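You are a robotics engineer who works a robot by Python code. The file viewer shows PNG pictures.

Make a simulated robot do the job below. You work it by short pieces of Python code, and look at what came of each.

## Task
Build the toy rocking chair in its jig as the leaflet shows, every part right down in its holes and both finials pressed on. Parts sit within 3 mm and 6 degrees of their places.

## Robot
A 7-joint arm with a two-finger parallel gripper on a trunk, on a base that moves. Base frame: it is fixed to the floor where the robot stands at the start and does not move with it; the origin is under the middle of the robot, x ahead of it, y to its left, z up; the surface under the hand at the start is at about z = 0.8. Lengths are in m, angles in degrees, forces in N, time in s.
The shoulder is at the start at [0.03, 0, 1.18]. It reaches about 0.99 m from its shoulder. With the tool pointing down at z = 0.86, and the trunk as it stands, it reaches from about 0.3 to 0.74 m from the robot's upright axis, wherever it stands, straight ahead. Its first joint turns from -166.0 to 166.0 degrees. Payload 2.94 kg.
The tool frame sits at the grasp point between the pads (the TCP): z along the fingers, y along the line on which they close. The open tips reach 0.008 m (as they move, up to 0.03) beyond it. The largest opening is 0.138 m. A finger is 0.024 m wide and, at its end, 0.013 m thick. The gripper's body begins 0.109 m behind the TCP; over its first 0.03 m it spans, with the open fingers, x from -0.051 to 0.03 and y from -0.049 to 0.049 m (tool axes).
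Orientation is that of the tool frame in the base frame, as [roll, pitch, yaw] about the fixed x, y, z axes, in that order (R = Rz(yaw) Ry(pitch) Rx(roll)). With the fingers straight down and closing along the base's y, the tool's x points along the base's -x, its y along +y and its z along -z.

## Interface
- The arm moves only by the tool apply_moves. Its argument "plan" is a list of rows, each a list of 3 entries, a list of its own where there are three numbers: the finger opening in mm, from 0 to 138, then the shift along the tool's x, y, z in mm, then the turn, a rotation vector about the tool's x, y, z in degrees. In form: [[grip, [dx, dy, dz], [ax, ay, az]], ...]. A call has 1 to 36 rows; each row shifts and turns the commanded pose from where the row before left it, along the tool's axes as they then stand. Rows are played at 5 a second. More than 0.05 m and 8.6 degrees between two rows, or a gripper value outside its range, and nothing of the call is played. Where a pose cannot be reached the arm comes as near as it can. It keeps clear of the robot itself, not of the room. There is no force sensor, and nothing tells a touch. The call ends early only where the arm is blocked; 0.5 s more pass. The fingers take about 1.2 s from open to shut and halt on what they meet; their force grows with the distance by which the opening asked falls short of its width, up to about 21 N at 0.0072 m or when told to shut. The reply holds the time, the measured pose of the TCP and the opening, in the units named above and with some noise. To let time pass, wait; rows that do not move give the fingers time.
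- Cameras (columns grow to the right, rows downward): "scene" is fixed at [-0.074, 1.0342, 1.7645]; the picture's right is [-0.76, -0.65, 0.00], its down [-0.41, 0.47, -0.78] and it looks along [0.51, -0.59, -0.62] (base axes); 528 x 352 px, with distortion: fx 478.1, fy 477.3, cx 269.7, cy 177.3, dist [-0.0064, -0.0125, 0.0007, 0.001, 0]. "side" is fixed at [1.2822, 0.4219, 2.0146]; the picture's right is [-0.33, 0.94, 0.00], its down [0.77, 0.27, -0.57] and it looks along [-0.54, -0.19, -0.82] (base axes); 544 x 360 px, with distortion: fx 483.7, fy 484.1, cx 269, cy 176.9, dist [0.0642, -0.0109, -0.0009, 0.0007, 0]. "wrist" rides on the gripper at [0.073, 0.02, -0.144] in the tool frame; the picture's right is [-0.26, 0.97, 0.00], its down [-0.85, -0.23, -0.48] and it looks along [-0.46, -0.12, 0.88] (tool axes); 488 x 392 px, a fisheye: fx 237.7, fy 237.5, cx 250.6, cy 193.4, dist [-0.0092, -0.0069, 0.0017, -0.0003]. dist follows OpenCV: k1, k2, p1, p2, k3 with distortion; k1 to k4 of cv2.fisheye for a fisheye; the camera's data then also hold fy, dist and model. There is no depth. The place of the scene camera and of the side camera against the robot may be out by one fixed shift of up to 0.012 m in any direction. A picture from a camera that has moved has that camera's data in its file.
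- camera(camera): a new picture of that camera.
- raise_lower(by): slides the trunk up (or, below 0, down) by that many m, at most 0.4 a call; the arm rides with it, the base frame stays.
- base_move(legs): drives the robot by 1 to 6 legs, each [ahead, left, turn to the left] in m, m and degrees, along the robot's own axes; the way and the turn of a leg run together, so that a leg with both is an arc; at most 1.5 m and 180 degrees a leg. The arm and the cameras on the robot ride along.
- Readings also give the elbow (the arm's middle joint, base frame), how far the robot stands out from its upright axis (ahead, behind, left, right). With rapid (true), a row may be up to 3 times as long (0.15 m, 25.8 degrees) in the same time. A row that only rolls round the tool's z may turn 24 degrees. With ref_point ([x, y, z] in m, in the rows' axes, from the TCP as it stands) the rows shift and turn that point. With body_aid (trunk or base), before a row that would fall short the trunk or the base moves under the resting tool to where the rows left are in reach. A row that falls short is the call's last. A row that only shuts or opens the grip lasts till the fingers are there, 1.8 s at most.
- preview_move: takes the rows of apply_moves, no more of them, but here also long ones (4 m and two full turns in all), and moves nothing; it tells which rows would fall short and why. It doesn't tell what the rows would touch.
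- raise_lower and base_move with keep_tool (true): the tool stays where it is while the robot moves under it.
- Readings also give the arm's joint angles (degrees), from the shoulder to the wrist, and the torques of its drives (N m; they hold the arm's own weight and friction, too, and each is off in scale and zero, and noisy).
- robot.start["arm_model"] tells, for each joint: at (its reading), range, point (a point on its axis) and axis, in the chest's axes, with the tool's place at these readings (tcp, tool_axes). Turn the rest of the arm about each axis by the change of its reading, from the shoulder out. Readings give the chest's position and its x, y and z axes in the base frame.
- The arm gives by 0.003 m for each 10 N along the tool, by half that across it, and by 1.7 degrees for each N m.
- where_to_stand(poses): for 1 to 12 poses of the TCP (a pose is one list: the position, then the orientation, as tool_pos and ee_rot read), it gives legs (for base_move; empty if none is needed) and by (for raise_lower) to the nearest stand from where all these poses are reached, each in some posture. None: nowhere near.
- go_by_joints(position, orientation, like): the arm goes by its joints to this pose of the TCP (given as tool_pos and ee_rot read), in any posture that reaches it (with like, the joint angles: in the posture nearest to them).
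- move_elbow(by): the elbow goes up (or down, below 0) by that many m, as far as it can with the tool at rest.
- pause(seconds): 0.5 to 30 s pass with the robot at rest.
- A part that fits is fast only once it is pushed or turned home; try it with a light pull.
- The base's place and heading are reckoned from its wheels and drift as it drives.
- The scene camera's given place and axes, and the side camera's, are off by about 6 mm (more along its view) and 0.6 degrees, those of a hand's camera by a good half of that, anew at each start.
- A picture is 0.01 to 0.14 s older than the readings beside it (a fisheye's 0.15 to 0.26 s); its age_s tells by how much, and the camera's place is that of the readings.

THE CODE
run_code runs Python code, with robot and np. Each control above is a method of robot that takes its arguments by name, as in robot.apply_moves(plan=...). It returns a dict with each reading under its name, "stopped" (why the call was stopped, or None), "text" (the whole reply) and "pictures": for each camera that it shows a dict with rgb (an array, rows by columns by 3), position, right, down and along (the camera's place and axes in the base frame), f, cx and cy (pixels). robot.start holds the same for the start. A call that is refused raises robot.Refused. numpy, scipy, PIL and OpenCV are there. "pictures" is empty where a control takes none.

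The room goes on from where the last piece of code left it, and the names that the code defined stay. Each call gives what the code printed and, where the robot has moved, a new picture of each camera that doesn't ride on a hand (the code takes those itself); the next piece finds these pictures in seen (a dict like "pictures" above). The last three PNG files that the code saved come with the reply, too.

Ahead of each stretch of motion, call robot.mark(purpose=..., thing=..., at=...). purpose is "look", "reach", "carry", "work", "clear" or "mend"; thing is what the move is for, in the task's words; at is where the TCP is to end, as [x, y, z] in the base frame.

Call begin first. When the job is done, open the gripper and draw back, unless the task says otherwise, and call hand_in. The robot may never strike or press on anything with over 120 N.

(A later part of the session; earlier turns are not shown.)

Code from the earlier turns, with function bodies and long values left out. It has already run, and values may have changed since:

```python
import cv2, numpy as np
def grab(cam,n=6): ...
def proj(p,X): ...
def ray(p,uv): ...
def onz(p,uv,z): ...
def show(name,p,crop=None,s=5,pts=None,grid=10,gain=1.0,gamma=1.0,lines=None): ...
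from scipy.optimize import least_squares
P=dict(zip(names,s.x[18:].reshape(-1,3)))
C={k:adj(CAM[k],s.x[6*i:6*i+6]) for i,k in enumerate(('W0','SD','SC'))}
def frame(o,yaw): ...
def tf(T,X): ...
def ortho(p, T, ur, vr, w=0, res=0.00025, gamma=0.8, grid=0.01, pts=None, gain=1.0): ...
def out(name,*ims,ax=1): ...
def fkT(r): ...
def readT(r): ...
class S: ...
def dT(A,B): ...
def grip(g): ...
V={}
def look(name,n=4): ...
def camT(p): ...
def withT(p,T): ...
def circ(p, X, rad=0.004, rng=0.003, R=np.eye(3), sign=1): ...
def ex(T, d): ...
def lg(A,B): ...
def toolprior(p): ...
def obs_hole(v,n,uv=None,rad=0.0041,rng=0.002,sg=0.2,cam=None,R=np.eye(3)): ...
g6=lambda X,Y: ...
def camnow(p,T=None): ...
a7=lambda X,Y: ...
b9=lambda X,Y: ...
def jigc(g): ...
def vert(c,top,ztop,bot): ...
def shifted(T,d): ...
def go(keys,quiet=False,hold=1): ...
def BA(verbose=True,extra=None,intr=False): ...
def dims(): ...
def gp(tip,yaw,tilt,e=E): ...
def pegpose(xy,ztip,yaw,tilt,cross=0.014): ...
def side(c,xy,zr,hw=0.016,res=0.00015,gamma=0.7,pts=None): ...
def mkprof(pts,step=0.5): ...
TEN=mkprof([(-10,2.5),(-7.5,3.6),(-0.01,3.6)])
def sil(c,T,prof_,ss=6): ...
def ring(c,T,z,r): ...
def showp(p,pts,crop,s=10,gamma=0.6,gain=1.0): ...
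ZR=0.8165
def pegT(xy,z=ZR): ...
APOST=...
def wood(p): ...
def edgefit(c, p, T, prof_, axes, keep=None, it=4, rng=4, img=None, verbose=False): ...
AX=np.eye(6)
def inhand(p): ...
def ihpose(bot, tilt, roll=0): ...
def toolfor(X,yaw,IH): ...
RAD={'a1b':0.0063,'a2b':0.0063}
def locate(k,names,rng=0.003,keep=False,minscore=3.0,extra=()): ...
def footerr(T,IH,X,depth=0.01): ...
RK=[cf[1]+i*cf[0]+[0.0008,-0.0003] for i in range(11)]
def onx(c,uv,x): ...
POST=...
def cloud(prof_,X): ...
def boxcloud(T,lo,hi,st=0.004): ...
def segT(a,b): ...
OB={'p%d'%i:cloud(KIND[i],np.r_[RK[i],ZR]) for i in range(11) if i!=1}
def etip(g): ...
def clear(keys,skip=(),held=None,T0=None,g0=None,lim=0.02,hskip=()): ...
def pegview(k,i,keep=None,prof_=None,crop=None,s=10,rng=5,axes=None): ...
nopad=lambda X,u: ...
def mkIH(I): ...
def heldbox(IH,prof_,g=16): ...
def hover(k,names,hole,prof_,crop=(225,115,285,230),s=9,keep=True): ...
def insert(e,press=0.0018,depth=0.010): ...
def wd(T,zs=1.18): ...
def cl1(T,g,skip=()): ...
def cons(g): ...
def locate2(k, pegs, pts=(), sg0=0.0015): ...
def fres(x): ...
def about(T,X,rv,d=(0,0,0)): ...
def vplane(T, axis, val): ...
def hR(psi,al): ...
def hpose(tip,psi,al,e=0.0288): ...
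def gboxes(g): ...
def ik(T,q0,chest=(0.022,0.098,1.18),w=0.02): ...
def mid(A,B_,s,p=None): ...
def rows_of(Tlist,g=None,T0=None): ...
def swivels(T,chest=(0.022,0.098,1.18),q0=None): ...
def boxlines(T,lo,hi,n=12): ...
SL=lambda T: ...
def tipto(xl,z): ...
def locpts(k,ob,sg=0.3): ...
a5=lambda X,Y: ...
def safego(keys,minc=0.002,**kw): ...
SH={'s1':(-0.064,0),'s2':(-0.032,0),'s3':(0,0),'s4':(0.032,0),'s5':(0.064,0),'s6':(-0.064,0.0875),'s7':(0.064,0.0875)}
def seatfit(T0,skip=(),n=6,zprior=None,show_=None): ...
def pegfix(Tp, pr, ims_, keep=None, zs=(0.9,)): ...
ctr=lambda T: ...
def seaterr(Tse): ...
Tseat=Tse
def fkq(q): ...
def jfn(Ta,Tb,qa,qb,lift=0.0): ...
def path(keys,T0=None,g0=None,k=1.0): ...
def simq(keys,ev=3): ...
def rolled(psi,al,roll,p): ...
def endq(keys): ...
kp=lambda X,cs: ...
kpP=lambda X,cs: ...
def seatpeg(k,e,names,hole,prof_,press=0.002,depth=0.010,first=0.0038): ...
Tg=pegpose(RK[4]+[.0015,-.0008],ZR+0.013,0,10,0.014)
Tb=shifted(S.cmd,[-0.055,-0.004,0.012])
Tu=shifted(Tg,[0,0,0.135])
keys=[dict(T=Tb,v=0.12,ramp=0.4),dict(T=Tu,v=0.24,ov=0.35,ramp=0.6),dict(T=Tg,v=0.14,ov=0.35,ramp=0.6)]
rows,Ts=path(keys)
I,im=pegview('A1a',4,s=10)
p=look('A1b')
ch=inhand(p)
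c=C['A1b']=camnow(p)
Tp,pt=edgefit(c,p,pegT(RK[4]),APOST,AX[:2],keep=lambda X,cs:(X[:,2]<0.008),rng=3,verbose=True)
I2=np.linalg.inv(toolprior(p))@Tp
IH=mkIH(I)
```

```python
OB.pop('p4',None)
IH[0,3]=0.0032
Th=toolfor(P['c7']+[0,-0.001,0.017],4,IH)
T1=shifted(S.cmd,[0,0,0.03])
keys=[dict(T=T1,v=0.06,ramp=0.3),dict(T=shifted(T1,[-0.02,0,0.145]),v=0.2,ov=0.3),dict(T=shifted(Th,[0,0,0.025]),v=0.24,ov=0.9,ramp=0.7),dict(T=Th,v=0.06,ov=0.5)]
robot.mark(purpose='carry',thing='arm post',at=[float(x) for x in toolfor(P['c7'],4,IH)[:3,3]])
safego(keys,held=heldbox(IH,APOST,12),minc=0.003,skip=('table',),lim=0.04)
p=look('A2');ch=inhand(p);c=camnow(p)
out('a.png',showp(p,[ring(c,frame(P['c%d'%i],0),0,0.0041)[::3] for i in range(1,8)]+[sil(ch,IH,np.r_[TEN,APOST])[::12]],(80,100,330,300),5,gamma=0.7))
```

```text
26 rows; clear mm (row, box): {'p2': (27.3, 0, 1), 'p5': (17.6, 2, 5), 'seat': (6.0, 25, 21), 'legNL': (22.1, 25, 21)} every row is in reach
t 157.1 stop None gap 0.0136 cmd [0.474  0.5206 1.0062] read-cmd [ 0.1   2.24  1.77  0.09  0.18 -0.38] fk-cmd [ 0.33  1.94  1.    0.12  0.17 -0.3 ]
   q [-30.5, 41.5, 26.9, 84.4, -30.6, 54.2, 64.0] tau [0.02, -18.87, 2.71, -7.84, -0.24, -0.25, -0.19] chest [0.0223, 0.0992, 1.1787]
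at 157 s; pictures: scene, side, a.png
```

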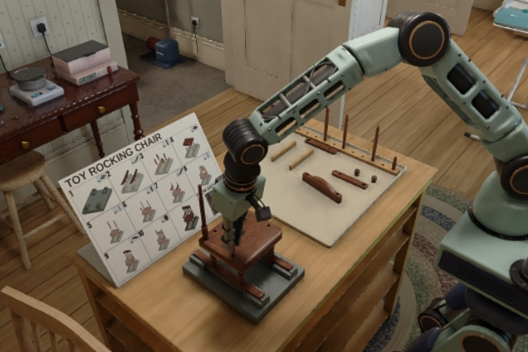

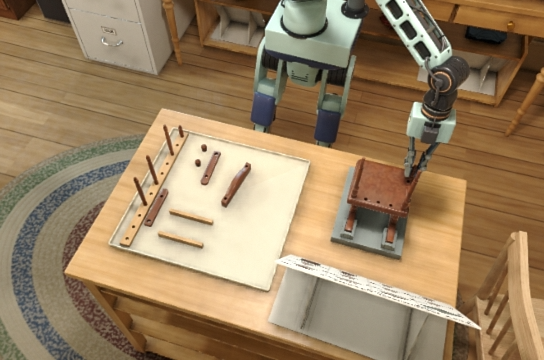

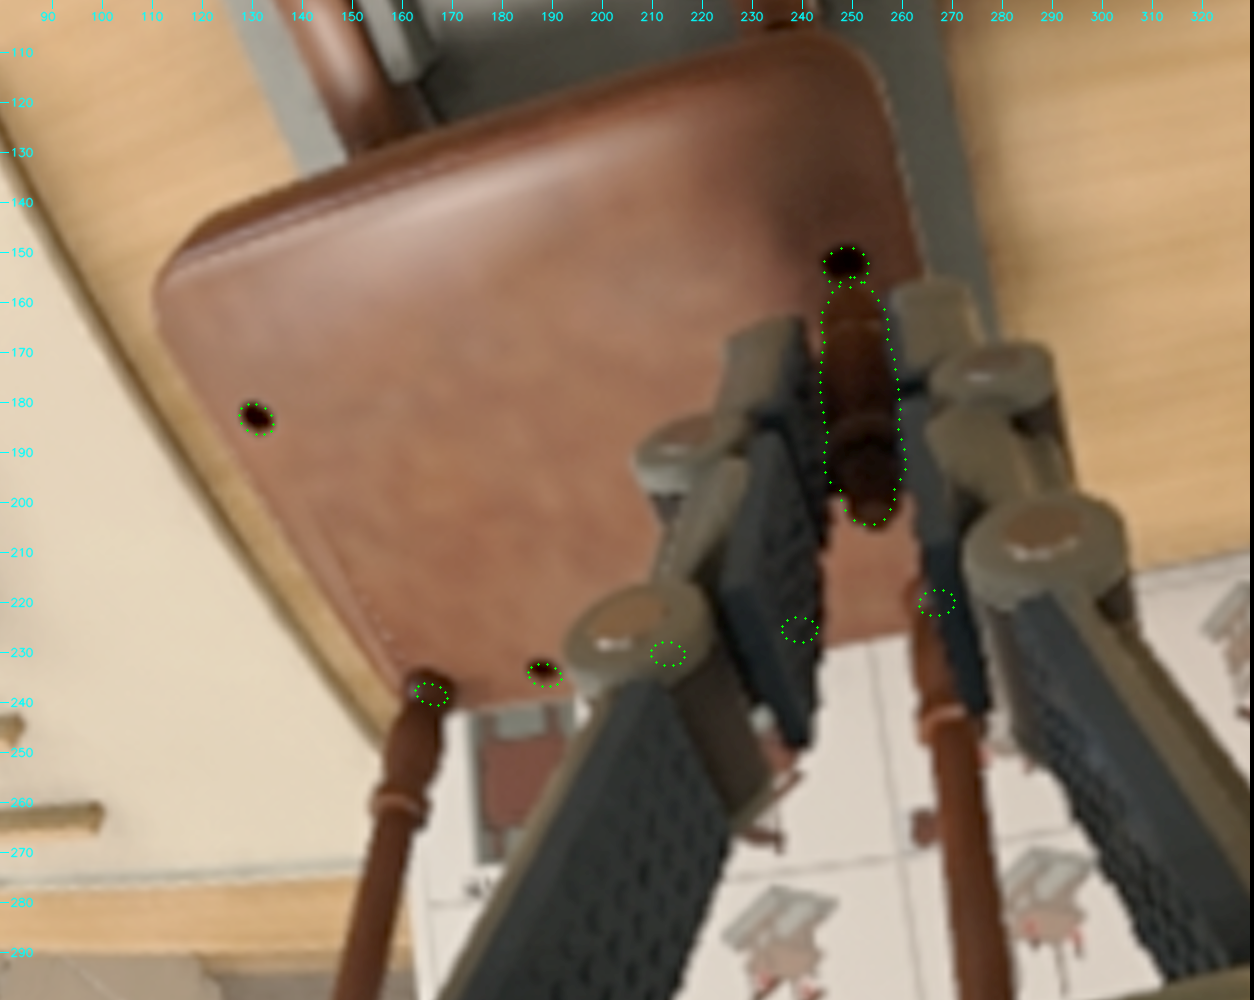

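```python
Tseat=shifted(Tseat,[0.0002,-0.0005,-0.0017])
for i in range(7): P['c%d'%(i+1)]=tf(Tseat,[*SH['s%d'%(i+1)],0])
OB['postR']=cloud(POST,P['c1']);OB['postL']=cloud(POST,P['c5'])
T=locate('A2',['c2','c6','c7']);e=footerr(T,IH,P['c7'])
p=V['A2']
out('a.png',showp(p,[sil(ch,IH,np.r_[TEN,APOST])[::8],ring(C['A2'],frame(P['c7'],0),0,0.0041)],(228,140,275,212),13,gamma=0.45))
```

```text
A2 T-cmd [ 0.18  1.49  1.81  0.17  0.09 -0.33] T-prior [ 0.26 -0.2  -0.21  0.07 -0.09 -0.03] res {'c2': (0.1, 0.2), 'c6': (0.0, -0.3), 'c7': (-0.1, 0.1)}
  tip-hole mm [-0.1   1.12 10.5 ] lean [ 0.09 -0.17]
at 157 s; pictures: a.png
```

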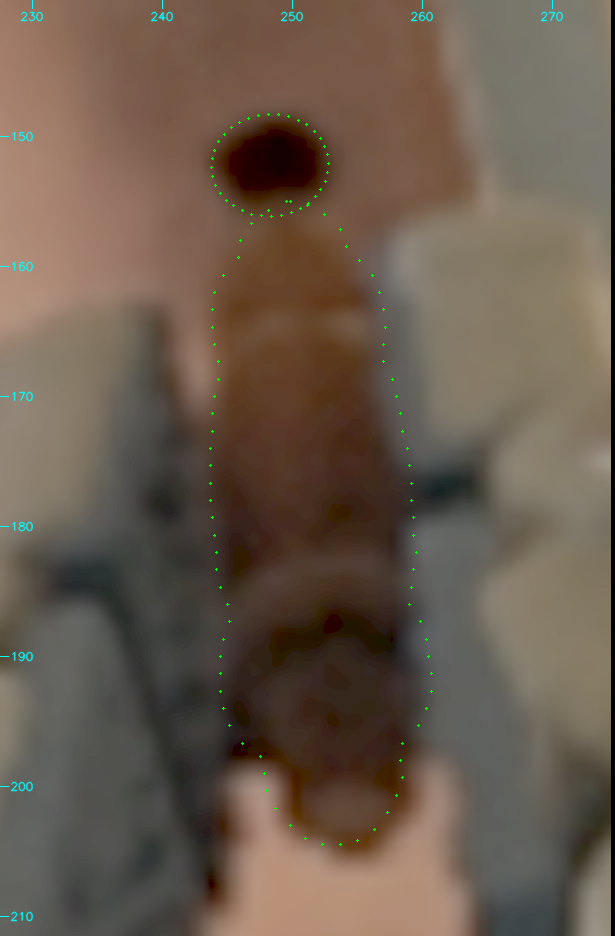

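```python
def locrel(k,names,k0,rng=0.002,sg0=0.0008):
    # hand pose relative to an earlier located view: same points, their small misfits carried over
    p=V[k];p0=V[k0];T0=ex(p['cmd'],lg(p0['T'],p0['cmd']));Tp=ex(toolprior(p),lg(p0['T'],toolprior(p0)));T0=ex(T0,lg(Tp,T0)*[.3,.3,.3,.6,.6,.6])
    c=withT(p,T0@S.H);Xs=[];us=[]
    for n in names:
        X0,u0,s0=circ(C[k0],P[n],RAD.get(n,0.0041),rng);X,u,s_=circ(c,X0,RAD.get(n,0.0041),rng)
        if min(s0,s_)>3: Xs.append(X0);us.append(u)
        else: print('  weak',n)
    Xs=np.array(Xs);us=np.array(us);sg=np.r_[[sg0]*3,[np.radians(0.08)]*3]
    f=lambda x:np.r_[((proj(withT(p,ex(T0,x)@S.H),Xs)-us)/0.12).ravel(),x/sg]
    s=least_squares(f,np.zeros(6),loss='soft_l1',f_scale=1.5,x_scale=0.001);T=ex(T0,s.x);p['T']=T;C[k]=withT(p,T@S.H)
    print(k,'T-cmd',np.round(dT(T,p['cmd']),2),'T-prior',np.round(dT(T,toolprior(p)),2),'res',np.round(proj(C[k],Xs)-us,1).tolist());return T
def hover(k,names,hole,prof_,crop=(225,115,285,230),s=9,keep=False):
    p=look(k);T=locrel(k,names,S.k0);ch=inhand(p);e=footerr(T,IH,P[hole])
    im=showp(p,[sil(ch,IH,np.r_[TEN,prof_])[::8],ring(C[k],frame(P[hole],0),0,0.0041)],S.crop,10,gamma=0.5)
    return e,im
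S.k0='A2';S.crop=(228,140,275,212)
go([dict(T=shifted(S.cmd,[-e[0]+0.0002,-e[1],-e[2]+0.0025]),v=0.03,ramp=0.3)])
e,im=hover('A3',['c2','c6'],'c7',APOST);out('a.png',im)
```

```text
t 158.0 stop None gap 0.0136 cmd [0.4743 0.5194 0.9982] read-cmd [-0.3   1.06  1.87  0.09  0.18 -0.38] fk-cmd [ 0.04  1.96  0.4   0.14  0.19 -0.39]
   q [-30.6, 42.0, 26.5, 85.0, -30.9, 53.1, 64.4] tau [-0.47, -18.6, 2.68, -8.22, -0.34, -0.15, -0.16] chest [0.0223, 0.0993, 1.1787]
A3 T-cmd [-0.02  1.41  1.74  0.18  0.07 -0.39] T-prior [ 0.16 -0.    0.05  0.08 -0.11 -0.04] res [[-0.0, 0.1], [0.0, -0.0]]
  tip-hole mm [ 0.01 -0.07  2.44] lean [ 0.07 -0.18]
at 158 s; pictures: scene, side, a.png
```

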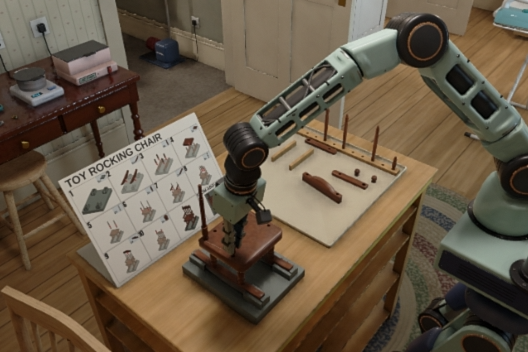

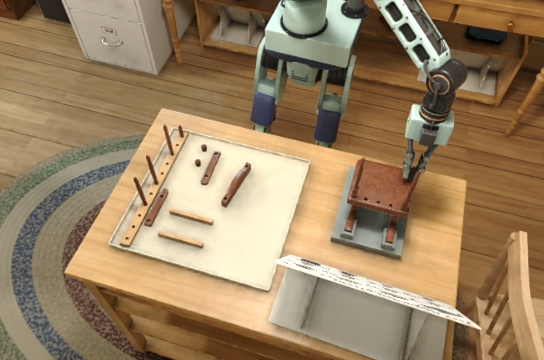

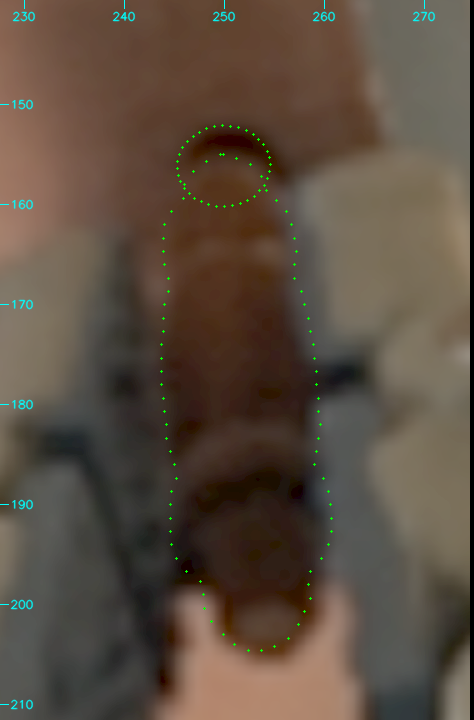

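```python
e[0]-=0.0002
e,ims=seatpeg('A4',e,['c2','c6'],'c7',APOST);out('a.png',*ims)
```

```text
t 158.9 stop None gap 0.0136 cmd [0.4745 0.5195 0.992 ] read-cmd [-0.29  0.69  0.61  0.18  0.19 -0.37] fk-cmd [ 0.34  1.36 -0.22  0.13  0.18 -0.34]
   q [-30.7, 42.5, 26.2, 85.3, -31.2, 52.3, 64.6] tau [-0.05, -18.57, 2.47, -7.97, -0.4, -0.15, -0.12] chest [0.0223, 0.0993, 1.1787]
A4a T-cmd [ 0.36  1.07  1.66  0.21  0.06 -0.39] T-prior [ 0.3   0.53  0.77  0.07 -0.15 -0.07] res [[-0.1, 0.1], [0.1, -0.1]]
  tip-hole mm [ 0.59 -0.31 -3.88] lean [ 0.06 -0.21]
t 159.9 stop None gap 0.0136 cmd [0.4741 0.5197 0.9839] read-cmd [-0.73  0.    3.23  0.19  0.09 -0.27] fk-cmd [-0.71  2.08  1.81  0.25  0.11 -0.23]
   q [-31.0, 42.9, 25.9, 85.7, -31.5, 51.4, 65.0] tau [-0.06, -17.04, 2.23, -6.35, -0.21, 0.06, -0.08] chest [0.0221, 0.0991, 1.1788]
A4b T-cmd [-0.07  0.8   2.74  0.25 -0.02 -0.4 ] T-prior [ 0.58  0.3  -0.56  0.04 -0.13 -0.09] res [[-0.1, 0.2], [0.1, -0.1]]
  tip-hole mm [ -0.12  -0.37 -10.92] lean [-0.02 -0.25]
at 160 s; pictures: scene, side, a.png
```

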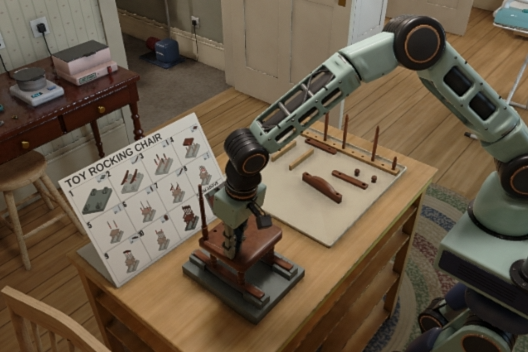

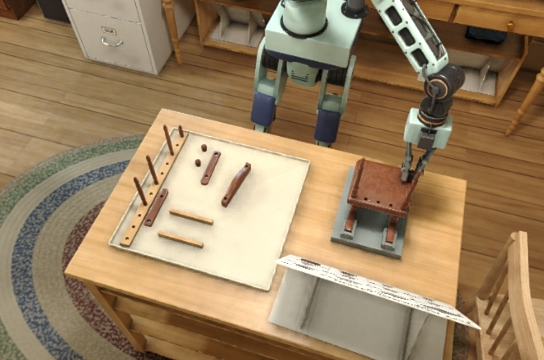

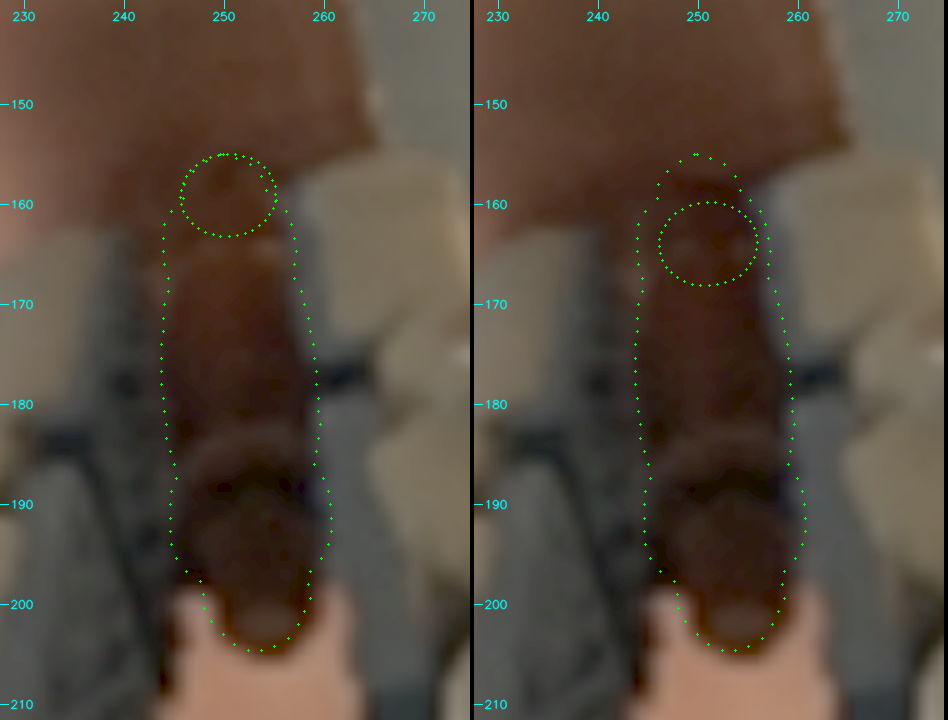

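```python
OB['apL']=cloud(APOST,P['c7'])
Tg=pegpose(RK[0]+[.002,-.001],ZR+0.013,0,5,0.014)
Tb=shifted(S.cmd,[-0.008,0,0.055])
Tu=shifted(Tg,[0,0,0.10])
robot.mark(purpose='clear',thing='arm post',at=[float(x) for x in Tb[:3,3]])
grip(28)
keys=[dict(T=Tb,v=0.12,ramp=0.4),dict(T=shifted(Tu,[0,0,0.03]),v=0.24,ov=0.3,ramp=0.6),dict(T=Tg,v=0.14,ov=0.65,ramp=0.6)]
robot.mark(purpose='reach',thing='arm post',at=[float(x) for x in Tg[:3,3]])
safego(keys,minc=0.004,lim=0.04)
I,im=pegview('A5a',0,s=10)
out('a.png',show(None,V['A5a'],None,2,gamma=0.7),im)
```

```text
t 160.5 stop None gap 0.0282 cmd [0.4741 0.5197 0.9839] read-cmd [-0.43  0.3  -0.77  0.19  0.09 -0.27] fk-cmd [-0.94  1.24 -0.07  0.22  0.08 -0.21]
   q [-31.0, 42.9, 25.8, 86.0, -31.6, 51.1, 65.1] tau [-0.48, -18.3, 2.98, -8.19, -0.33, -0.17, -0.13] chest [0.0222, 0.0992, 1.1787]
25 rows; clear mm (row, box): {'legNL': (26.2, 0, 13), 'seat': (10.5, 0, 5), 'apL': (7.2, 0, 5), 'p0': (7.3, 23, 5), 'table': (22.6, 24, 5)} every row is in reach
t 165.8 stop None gap 0.0283 cmd [ 0.4435 -0.1736  0.8579] read-cmd [-1.84  0.92  2.01 -0.1   0.1   0.09] fk-cmd [-2.54  2.5   0.42  0.03  0.02  0.22]
   q [47.8, 42.6, 13.9, 111.3, -15.7, 23.8, -23.9] tau [-0.48, -16.99, 1.73, -5.45, -0.12, -0.26, -0.07] chest [0.0222, 0.0992, 1.1793]
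  n 140 / 143 rms 0.31 grow px 0.3
peg-RK [-0.3  0.1] foot in tool [ 2.5 -0.2 43.1]
at 166 s; pictures: scene, side, a.png
```

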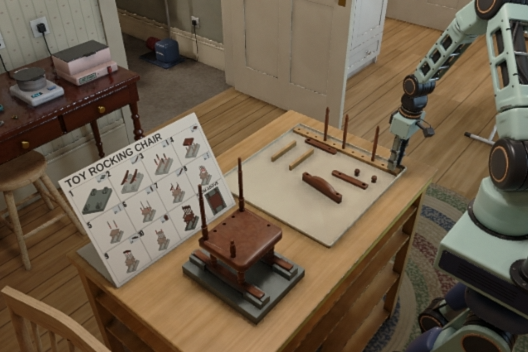

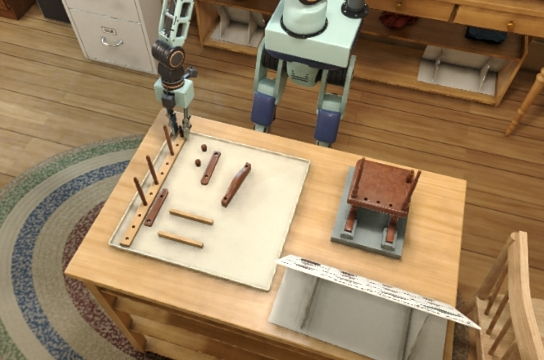

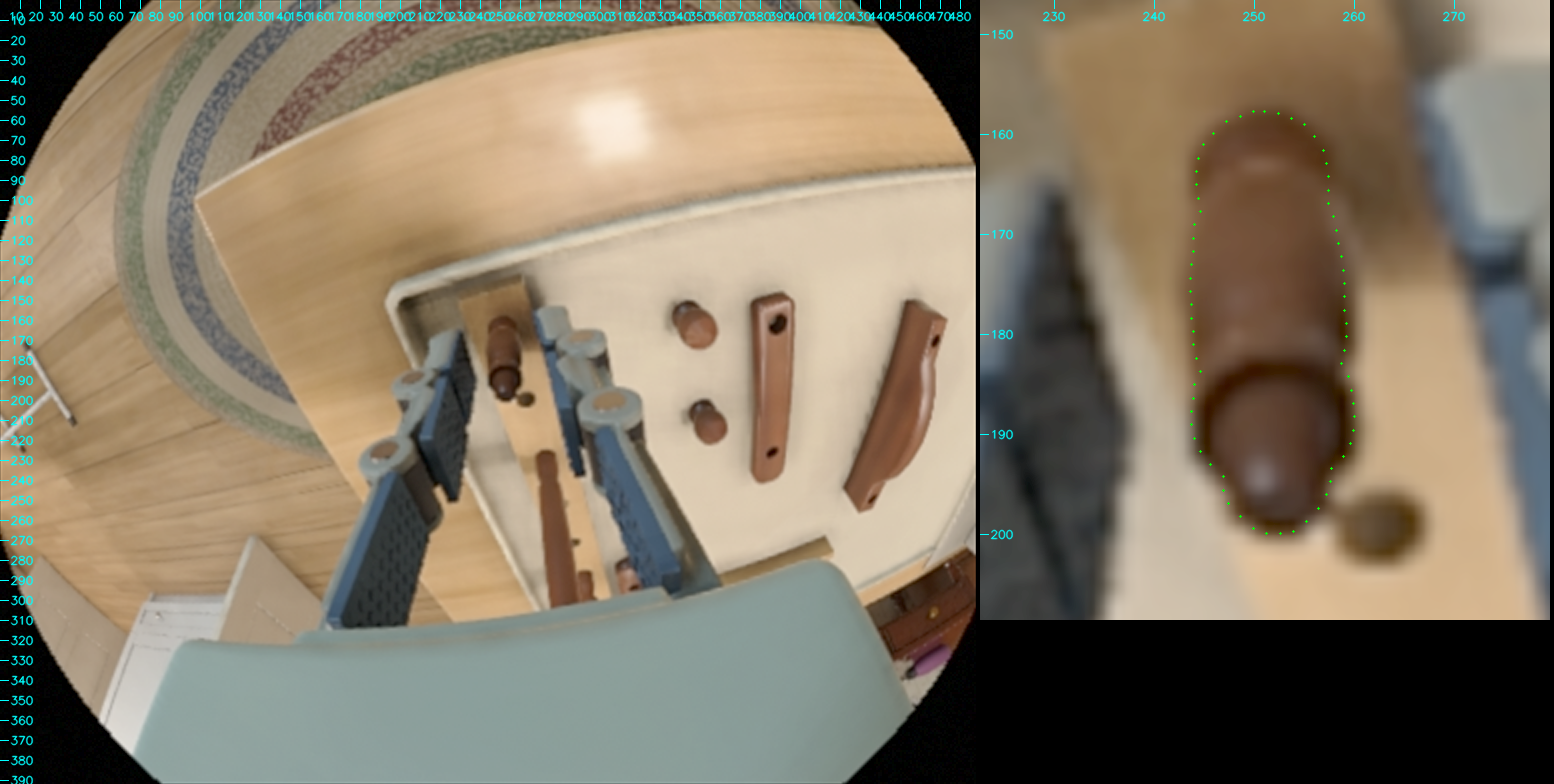

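```python
grip(0)
p=look('A5b');ch=inhand(p)
IH=mkIH(I);print(np.round(IH,4))
im0=showp(p,[sil(ch,IH,APOST)[::8]],(228,140,275,212),10,gamma=0.5)
assert 0.011<S.r['finger_gap']<0.015
OB.pop('p0',None)
Th=toolfor(P['c6']+[0,-0.0013,0.0185],4,IH)
T1=shifted(S.cmd,[0,0,0.03])
keys=[dict(T=T1,v=0.06,ramp=0.3),dict(T=shifted(T1,[0,0,0.145]),v=0.2,ov=0.3),dict(T=shifted(Th,[0,0,0.025]),v=0.24,ov=0.9,ramp=0.7),dict(T=Th,v=0.06,ov=0.5)]
robot.mark(purpose='carry',thing='arm post',at=[float(x) for x in toolfor(P['c6'],4,IH)[:3,3]])
safego(keys,held=heldbox(IH,APOST,12),minc=0.003,skip=('table',),lim=0.04)
p=look('A6');ch=inhand(p);c=camnow(p)
out('a.png',im0,showp(p,[ring(c,frame(P['c%d'%i],0),0,0.0041)[::3] for i in range(1,8)]+[sil(ch,IH,np.r_[TEN,APOST])[::12]],(210,100,430,280),5,gamma=0.7))
```

```text
t 166.6 stop None gap 0.0133 cmd [ 0.4435 -0.1736  0.8579] read-cmd [-1.44  0.42  2.11  0.    0.   -0.2 ] fk-cmd [-2.4   1.2   0.53 -0.05  0.02 -0.23]
   q [47.7, 42.6, 13.7, 111.2, -15.6, 23.8, -23.6] tau [-0.22, -16.65, 1.55, -5.74, -0.11, -0.16, -0.11] chest [0.0223, 0.0992, 1.1793]
[[-0.9962  0.     -0.0865  0.0025]
 [ 0.      1.      0.     -0.0003]
 [ 0.0865  0.     -0.9962  0.0431]
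 [ 0.      0.      0.      1.    ]]
23 rows; clear mm (row, box): {'seat': (6.3, 22, 21), 'legNR': (22.3, 22, 21)} every row is in reach
t 171.5 stop None gap 0.0133 cmd [0.482  0.3921 1.0072] read-cmd [ 0.43  1.65  2.23  0.29  0.09 -0.07] fk-cmd [ 0.5   0.28  1.38  0.22  0.03 -0.16]
   q [-13.1, 33.0, 30.1, 99.7, -24.7, 49.3, 50.5] tau [-0.47, -15.88, 2.53, -7.82, -0.25, -0.2, -0.09] chest [0.0228, 0.0977, 1.1802]
at 172 s; pictures: scene, side, a.png
```

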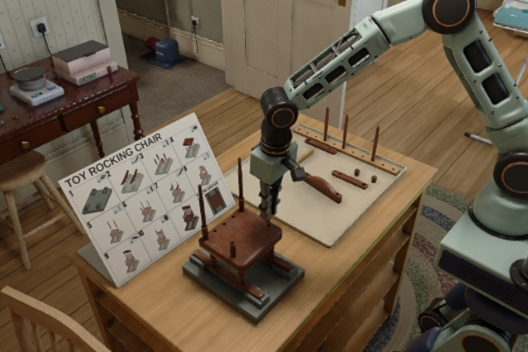

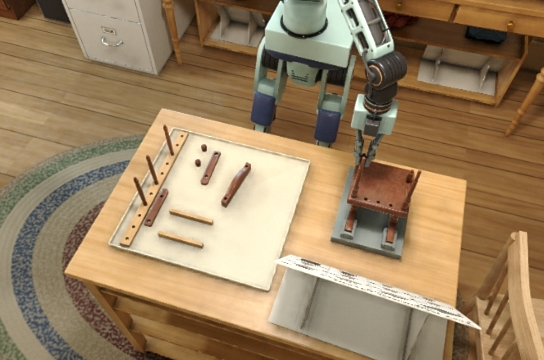

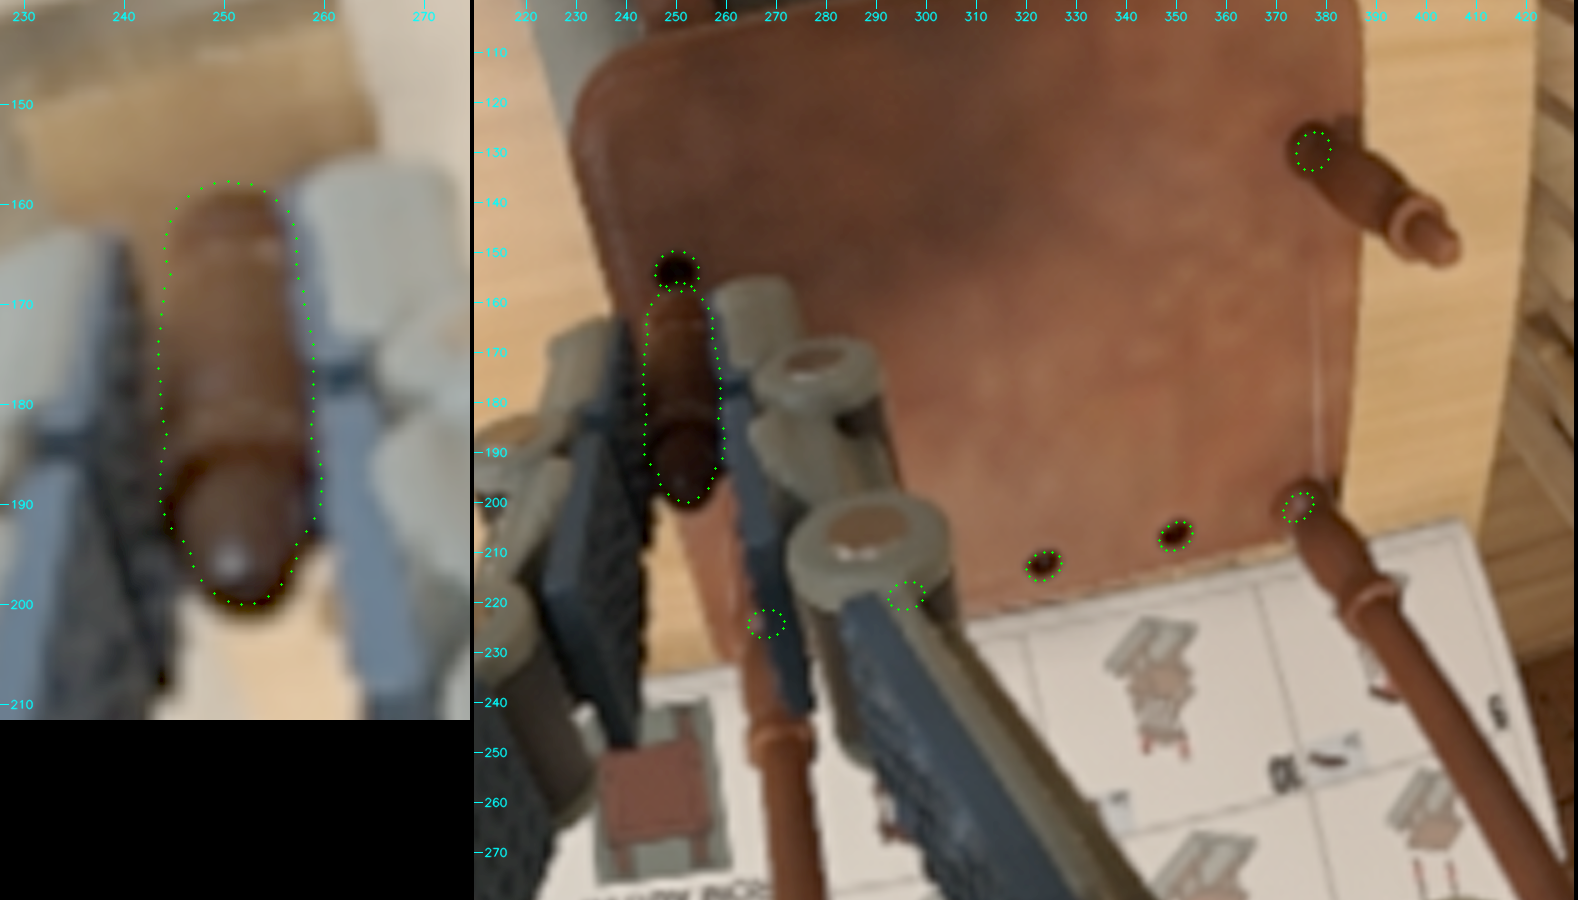

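```python
IH[0,3]-=0.0004
T=locate('A6',['c3','c4','c6']);e=footerr(T,IH,P['c6'])
p=V['A6'];im0=showp(p,[sil(ch,IH,np.r_[TEN,APOST])[::8],ring(C['A6'],frame(P['c6'],0),0,0.0041)],S.crop,10,gamma=0.45)
assert np.hypot(*e[:2])<0.003 and e[2]>0.006
S.k0='A6'
go([dict(T=shifted(S.cmd,[-e[0],-e[1],-e[2]+0.0025]),v=0.03,ramp=0.3)])
e,im=hover('A7',['c3','c4'],'c6',APOST);out('a.png',im0,im)
```

```text
A6 T-cmd [-0.22  1.3   2.65  0.29  0.01 -0.27] T-prior [-0.25  0.22  0.56  0.05 -0.05 -0.18] res {'c3': (0.1, 0.1), 'c4': (-0.1, 0.1), 'c6': (0.0, -0.1)}
  tip-hole mm [ 0.17  0.3  11.18] lean [ 0.01 -0.29]
t 172.6 stop None gap 0.0133 cmd [0.4818 0.3918 0.9985] read-cmd [-0.69  0.85  0.81  0.29  0.09 -0.07] fk-cmd [ 0.02  0.01  0.6   0.28  0.04 -0.12]
   q [-13.4, 33.7, 29.6, 100.3, -25.2, 48.0, 50.9] tau [-0.1, -16.53, 2.85, -7.7, -0.17, -0.09, -0.17] chest [0.0227, 0.0976, 1.1802]
A7 T-cmd [-0.59  0.97  0.66  0.27  0.03 -0.29] T-prior [-0.24  0.46 -0.87  0.03 -0.04 -0.17] res [[0.1, -0.0], [-0.1, 0.0]]
  tip-hole mm [-0.39 -0.36  0.51] lean [ 0.03 -0.27]
at 173 s; pictures: scene, side, a.png
```

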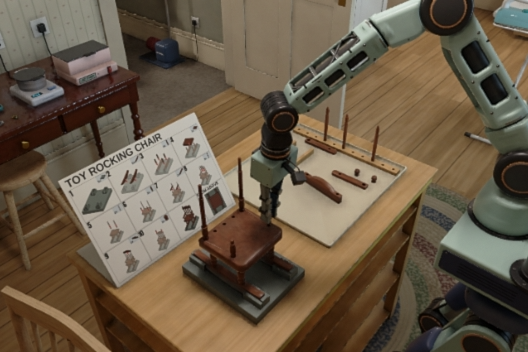

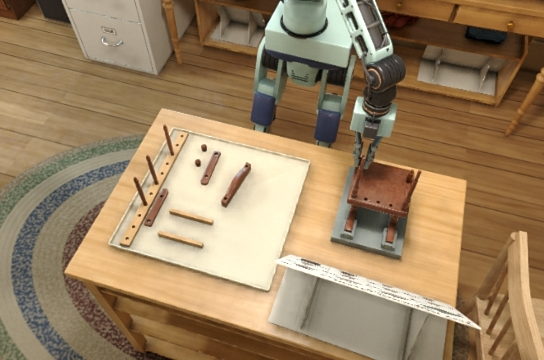

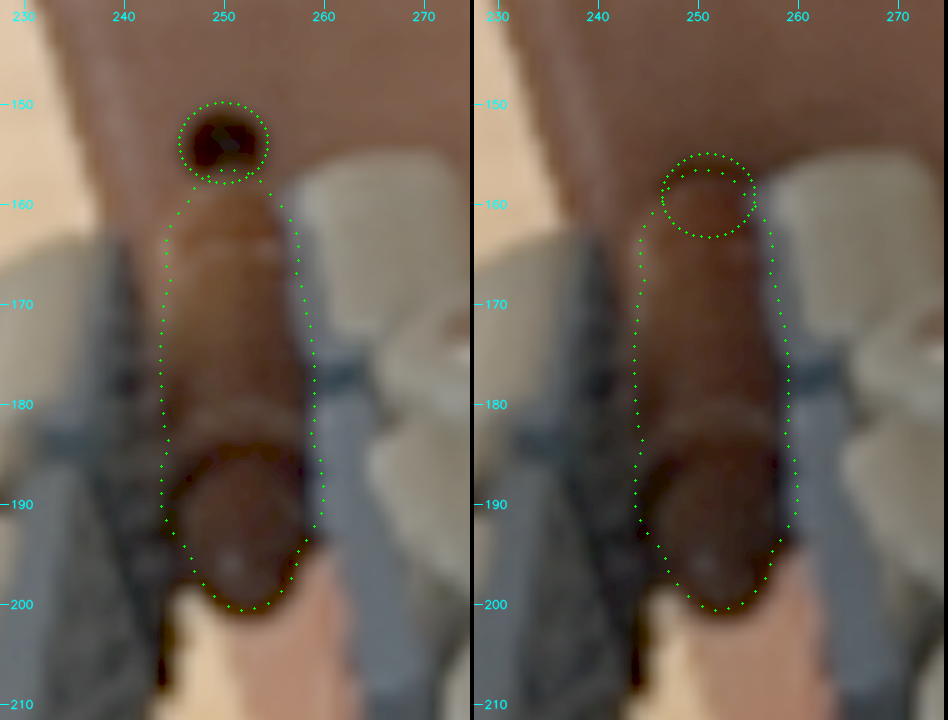

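```python
def gray(p): return np.ascontiguousarray(np.log(8+p['frgb'].mean(2)),np.float32)
def patch(c0,g0,c1,g1,X,r=6,nrm=(0,0,1),rng=3):
    # pixel in view 1 of the point X as view 0 shows it (plane through X with normal nrm)
    u0=proj(c0,X);k=np.arange(-r,r+.1,0.7);uu=np.stack(np.meshgrid(k,k),-1).reshape(-1,2);uu=uu[np.hypot(*uu.T)<=r]+u0
    d=np.array([ray(c0,u) for u in uu]);n=np.array(nrm,float);Xs=c0['position']+d*(((X-c0['position'])@n)/(d@n))[:,None]
    u1=proj(c1,Xs);s=lambda g,u:cv2.remap(g,u[None,:,0].astype(np.float32),u[None,:,1].astype(np.float32),cv2.INTER_CUBIC)[0]
    A=np.c_[np.ones(len(uu)),uu-u0];Q=np.eye(len(uu))-A@np.linalg.pinv(A)
    nz=lambda v:(Q@v)/np.linalg.norm(Q@v);a=nz(s(g0,uu));b=np.zeros(2)
    for rg,st in ((rng,0.5),(0.5,0.125),(0.125,0.03125)):
        k=np.arange(-rg,rg+1e-6,st);cs=np.stack(np.meshgrid(k,k),-1).reshape(-1,2)+b;sc=[a@nz(s(g1,u1+c_)) for c_ in cs];b=cs[np.argmax(sc)]
    return proj(c1,X)+b,max(sc)
def locrel(k,names,k0,sg0=0.0012,r=6):
    p=V[k];p0=V[k0];T0=ex(p['cmd'],lg(p0['T'],p0['cmd']));Tp=ex(toolprior(p),lg(p0['T'],toolprior(p0)));T0=ex(T0,lg(Tp,T0)*[.3,.3,.3,.6,.6,.6])
    c=withT(p,T0@S.H);Xs=[];us=[];g0,g1=gray(p0),gray(p);scs=[]
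    for n in names:
        X=P[n] if isinstance(n,str) else np.array(n);u,s_=patch(C[k0],g0,c,g1,X,r);scs.append(round(s_,2))
        if s_>0.85: Xs.append(X);us.append(u)
    Xs=np.array(Xs);us=np.array(us);sg=np.r_[[sg0]*3,[np.radians(0.08)]*3]
    f=lambda x:np.r_[((proj(withT(p,ex(T0,x)@S.H),Xs)-us)/0.12).ravel(),x/sg]
    s=least_squares(f,np.zeros(6),loss='soft_l1',f_scale=1.5,x_scale=0.001);T=ex(T0,s.x);p['T']=T;C[k]=withT(p,T@S.H)
    print(k,'T-cmd',np.round(dT(T,p['cmd']),2),'T-prior',np.round(dT(T,toolprior(p)),2),'sd',np.round(np.sqrt(np.diag(np.linalg.inv(s.jac.T@s.jac)))[:3]*1000,2),'\n   score',scs,'res',np.round(proj(C[k],Xs)-us,1).tolist());return T
Xc=onz(C['A6'],[233,114],P['c6'][2]-0.006)
FE=['c3','c4',P['c7']+[0,0,0.047],P['c7']+[0,0,0.002],P['c5']+[0,0,0.04],P['c5']+[0,0,0.125],Xc]
T=locrel('A7',FE,'A6');e=footerr(T,IH,P['c6'])
```

```text
A7 T-cmd [-0.19  1.11  0.16  0.27 -0.03 -0.22] T-prior [ 0.16  0.6  -1.37  0.03 -0.09 -0.1 ] sd [0.14 0.11 0.18] 
   score [np.float64(0.99), np.float64(0.99), np.float64(0.97), np.float64(0.93), np.float64(0.93), np.float64(0.8), np.float64(0.97)] res [[-0.0, -0.1], [-0.1, 0.0], [-0.1, -0.2], [0.2, 0.0], [0.1, 0.0], [0.0, 0.1]]
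  tip-hole mm [ 0.06 -0.22  0.01] lean [-0.03 -0.27]
at 173 s; pictures: none, as the robot has not moved
```

```python
e,ims=seatpeg('A8',e,FE,'c6',APOST);out('a.png',*ims)
```

```text
t 173.5 stop None gap 0.0133 cmd [0.4817 0.392  0.9947] read-cmd [-0.94 -0.27  1.22  0.29  0.09 -0.07] fk-cmd [-0.    0.24  1.14  0.28  0.03 -0.01]
   q [-13.6, 34.0, 29.4, 100.4, -25.4, 47.6, 51.0] tau [-0.47, -16.03, 2.4, -7.42, -0.28, -0.23, -0.08] chest [0.0227, 0.0976, 1.1802]
A8a T-cmd [ 0.04  0.68  0.97  0.29 -0.   -0.18] T-prior [ 0.5   1.01 -0.23 -0.02 -0.06 -0.06] sd [0.2  0.11 0.18] 
   score [np.float64(0.99), np.float64(0.99), np.float64(0.97), np.float64(0.91), np.float64(0.96), np.float64(0.74), np.float64(0.97)] res [[-0.1, -0.0], [-0.2, -0.0], [-0.0, -0.2], [0.2, -0.1], [0.0, 0.1], [0.0, 0.5]]
  tip-hole mm [ 0.2  -0.41 -2.99] lean [-0.01 -0.29]
t 174.5 stop None gap 0.0133 cmd [0.4816 0.3922 0.9857] read-cmd [-0.01  0.58  1.83  0.29  0.09 -0.07] fk-cmd [ 0.37 -0.36  2.17  0.33  0.05 -0.12]
   q [-13.9, 34.7, 28.9, 100.7, -25.8, 46.6, 51.4] tau [-0.62, -15.43, 2.32, -7.45, -0.28, -0.11, -0.08] chest [0.0227, 0.0976, 1.1802]
A8b T-cmd [ 0.42  0.56  3.93  0.31 -0.05 -0.16] T-prior [ 0.29  0.63  1.66  0.02 -0.05 -0.08] sd [0.15 0.1  0.17] 
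   score [np.float64(1.0), np.float64(1.0), np.float64(0.97), np.float64(0.89), np.float64(0.93), np.float64(0.73), np.float64(0.98)] res [[-0.1, -0.1], [-0.3, 0.0], [-0.0, -0.2], [0.2, 0.0], [0.1, 0.1], [-0.0, 0.2]]
  tip-hole mm [ 0.5  -0.26 -9.04] lean [-0.05 -0.31]
at 174 s; pictures: scene, side, a.png
```

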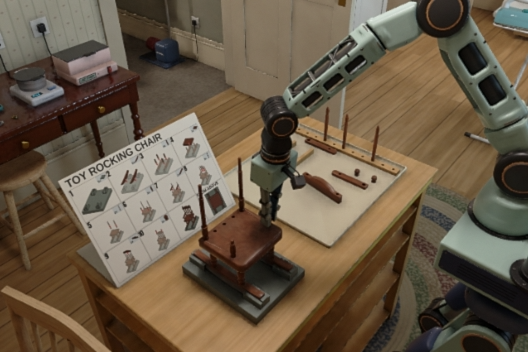

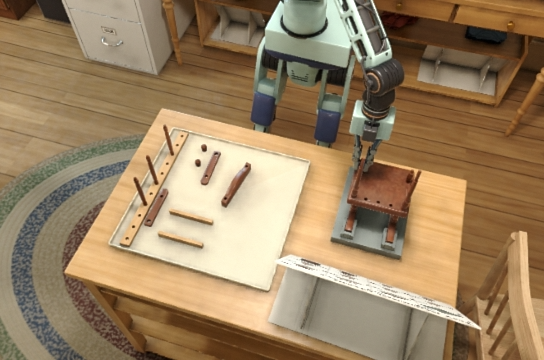

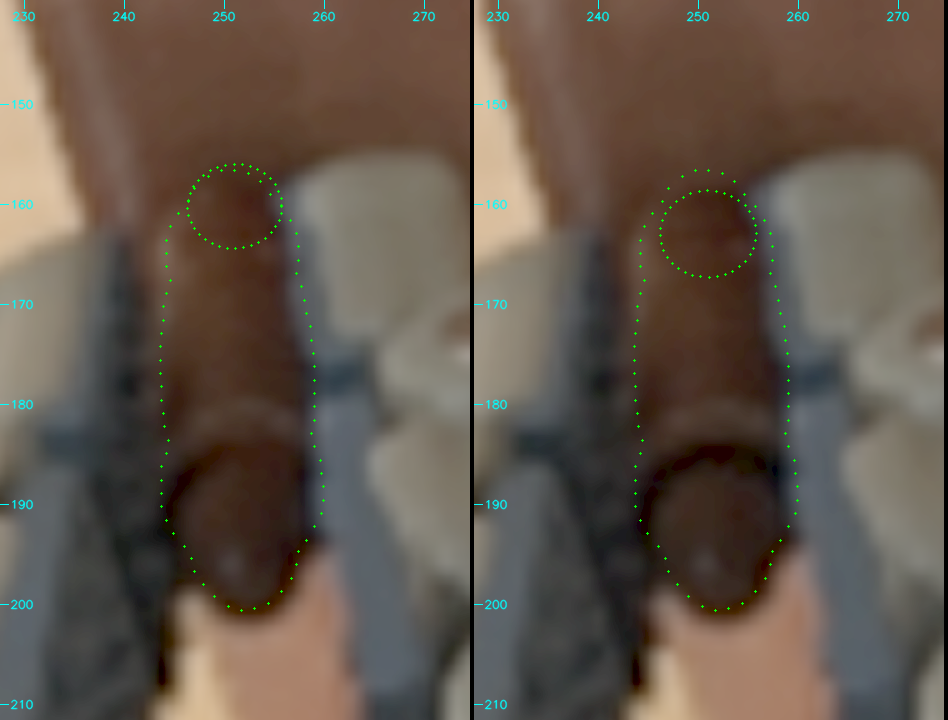

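```python
go([dict(T=shifted(S.cmd,[-0.0002,0,-0.0015]),D=0.1,ramp=0.3)],hold=0)
e,im=hover('A9',FE,'c6',APOST)
```

```text
t 175.0 stop None gap 0.0133 cmd [0.4814 0.3922 0.9842] read-cmd [-0.21  0.28  3.23  0.41 -0.11 -0.06] fk-cmd [ 0.36 -0.14  3.76  0.45 -0.13 -0.08]
   q [-13.9, 34.6, 28.9, 100.9, -25.9, 46.3, 51.5] tau [-0.78, -13.65, 1.97, -5.88, -0.2, 0.06, -0.12] chest [0.0225, 0.0975, 1.1802]
A9 T-cmd [ 0.46  0.74  3.13  0.37 -0.12 -0.23] T-prior [ 0.29  0.92 -0.73 -0.03  0.06 -0.12] sd [0.15 0.1  0.17] 
   score [np.float64(1.0), np.float64(0.99), np.float64(0.95), np.float64(0.9), np.float64(0.92), np.float64(0.63), np.float64(0.97)] res [[-0.1, -0.1], [-0.1, 0.0], [-0.0, -0.1], [0.3, -0.2], [0.0, 0.1], [0.0, 0.2]]
  tip-hole mm [  0.41  -0.03 -11.34] lean [-0.12 -0.37]
at 175 s; pictures: scene, side
```

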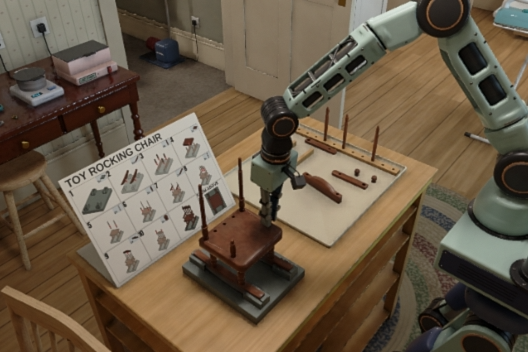

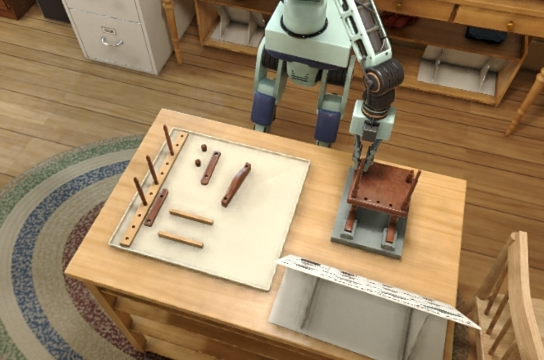

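```python
def look(name,n=4):
    robot.camera(camera='wrist')
    p=grab('wrist',n);p.pop('all');p['cmd']=S.cmd.copy();p['read']=readT(S.r);p['fk']=fkT(S.r);p['gap']=S.r['finger_gap'];V[name]=p;return p
OB['apR']=cloud(APOST,P['c6'])
Ta2=segT(P['a2s'],P['a2b']);print(np.round(Ta2,4),P['a2s'],P['a2b'])
ims=[]
for k in ['P1','P1a','P2a']:
    c=C.get(k) or camnow(V[k]);c=dict(c);c['rgb']=V[k]['rgb']
    ims.append(ortho(c,Ta2,(-0.09,0.09),(-0.05,0.04),0,res=0.0002,gamma=0.8))
out('a.png',*ims,ax=0)
```

```text
[[ 0.9993 -0.0364  0.      0.7111]
 [ 0.0364  0.9993  0.     -0.1313]
 [ 0.      0.      1.      0.8154]
 [ 0.      0.      0.      1.    ]] [ 0.6676 -0.1329  0.8154] [ 0.7546 -0.1297  0.8154]
at 175 s; pictures: a.png
```

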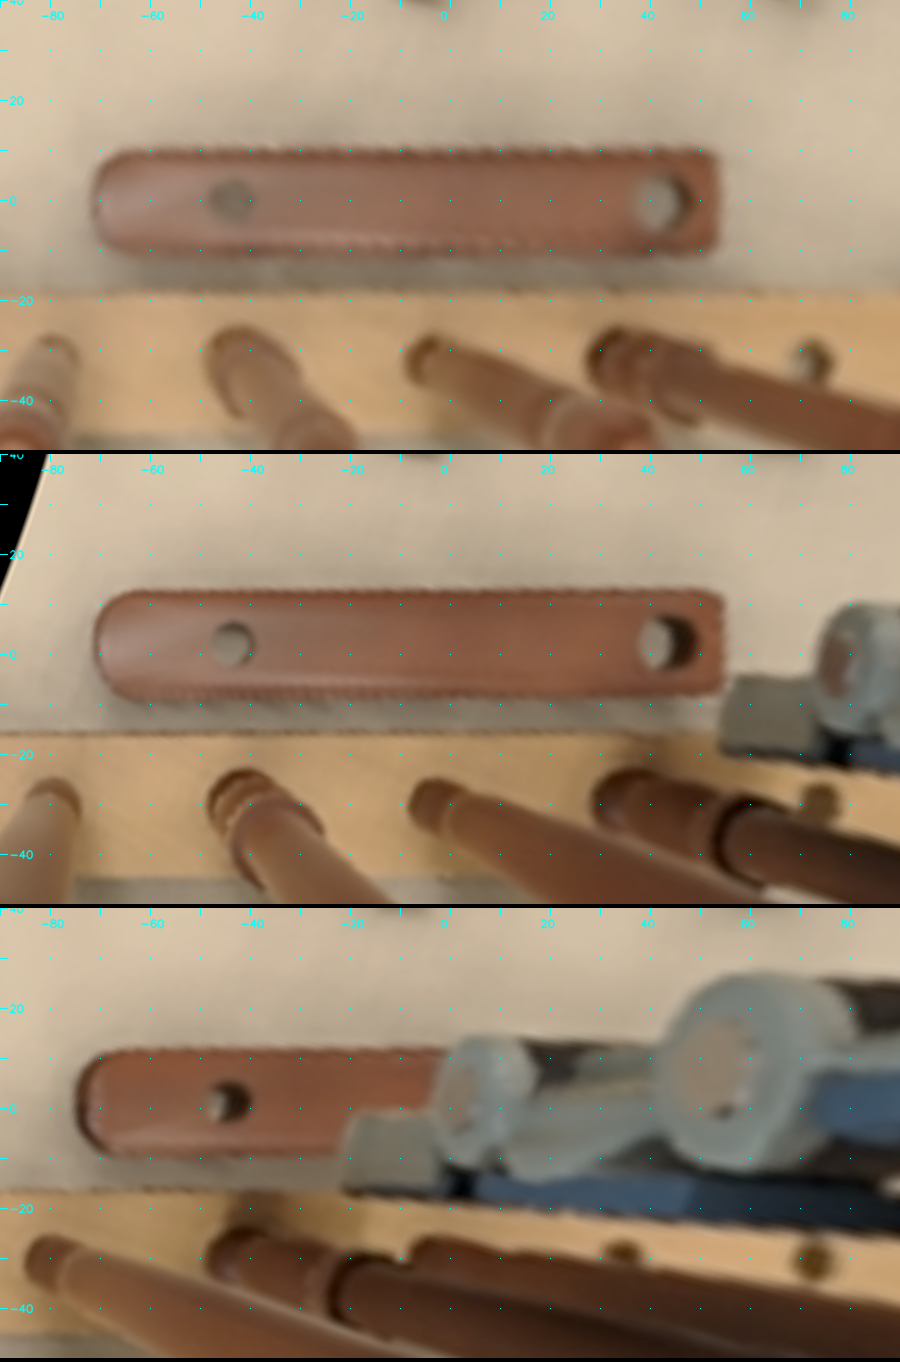

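```python
print([(j['range']) for j in robot.start['arm_model']['joints']] if 'joints' in robot.start['arm_model'] else robot.start['arm_model'])
Ta1=segT(P['a1s'],P['a1b']);print(np.round(Ta1,4),P['a1s'],P['a1b'])
ims=[]
for k in ['A5a','A1a','L1']:
    c=C.get(k) or camnow(V[k]);c=dict(c);c['rgb']=V[k]['rgb']
    ims.append(ortho(c,Ta1,(-0.09,0.09),(-0.03,0.06),0,res=0.0002,gamma=0.8))
out('a.png',*ims,ax=0)
print({k:round(v['gap'],4) for k,v in V.items()})
```

```text
{'at': [2.4, 10.58, 1.0, 115.57, -0.23, 53.85, -1.28], 'range': [[-164.0, 164.0], [-84.0, 118.0], [-147.0, 147.0], [2.0, 147.0], [-164.0, 164.0], [-115.0, 115.0], [-172.0, 172.0]], 'point': [[0.03, 0.0, -0.14], [0.03, 0.0, 0.0], [0.0498, -0.0008, 0.1062], [0.1297, -0.0036, 0.3476], [0.2403, -0.0062, 0.3091], [0.4324, -0.0105, 0.1688], [0.4324, -0.0105, 0.0988]], 'axis': [[0.0, 0.0, -1.0], [0.0419, 0.9991, 0.0], [0.1835, -0.0077, 0.983], [0.0247, 0.9997, 0.0032], [0.8073, -0.0181, -0.5899], [0.0223, 0.9998, 0.0], [0.0001, 0.0, -1.0]], 'slides': [False, False, False, False, False, False, False], 'tcp': [0.4324, -0.0105, -0.1032], 'tool_axes': [[-1.0, 0.0, -0.0001], [0.0, 1.0, 0.0], [0.0001, 0.0, -1.0]]}
[[-0.9985  0.0545  0.      0.5156]
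 [-0.0545 -0.9985 -0.     -0.0418]
 [-0.      0.      1.      0.8155]
 [ 0.      0.      0.      1.    ]] [ 0.5594 -0.0395  0.8155] [ 0.4717 -0.0442  0.8155]
{'W1': 0.1382, 'W2': 0.0469, 'W0': 0.1382, 'W3': 0.0178, 'W4': 0.0178, 'W5': 0.0178, 'W5a': 0.0178, 'W5b': 0.0363, 'W6': 0.0363, 'W7': 0.0178, 'W8': 0.0178, 'W9': 0.0178, 'W10': 0.0341, 'L1': 0.0354, 'L1a': 0.0308, 'L1b': 0.0167, 'H1': 0.0167, 'H2': 0.0167, 'H3': 0.0167, 'H4': 0.0316, 'L2a': 0.0316, 'L2b': 0.0168, 'H5': 0.0168, 'H6': 0.0168, 'H7': 0.0326, 'L3': 0.0332, 'L3a': 0.0285, 'L3b': 0.0167, 'H8': 0.0167, 'H9': 0.0167, 'H10': 0.0318, 'L4a': 0.0332, 'L4b': 0.0168, 'H11': 0.0168, 'H12': 0.0168, 'H13': 0.0168, 'H14': 0.0168, 'H15': 0.0168, 'H16': 0.0335, 'S1': 0.0351, 'S2': 0.0351, 'S3': 0.024, 'S4': 0.024, 'S5': 0.024, 'S6': 0.024, 'S7': 0.024, 'P1': 0.0326, 'P1a': 0.0266, 'P1b': 0.0105, 'B1': 0.0105, 'B2': 0.0105, 'B3': 0.0105, 'B4': 0.0105, 'P2a': 0.0276, 'P2b': 0.0111, 'B5': 0.0111, 'B6': 0.0111, 'B7a': 0.0111, 'B7b': 0.0111, 'A1a': 0.0278, 'A1b': 0.0136, 'A2': 0.0136, 'A3': 0.0136, 'A4a': 0.0136, 'A4b': 0.0136, 'A5a': 0.0283, 'A5b': 0.0133, 'A6': 0.0133, 'A7': 0.0133, 'A8a': 0.0133, 'A8b': 0.0133, 'A9': 0.0133}
at 175 s; pictures: a.png
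```

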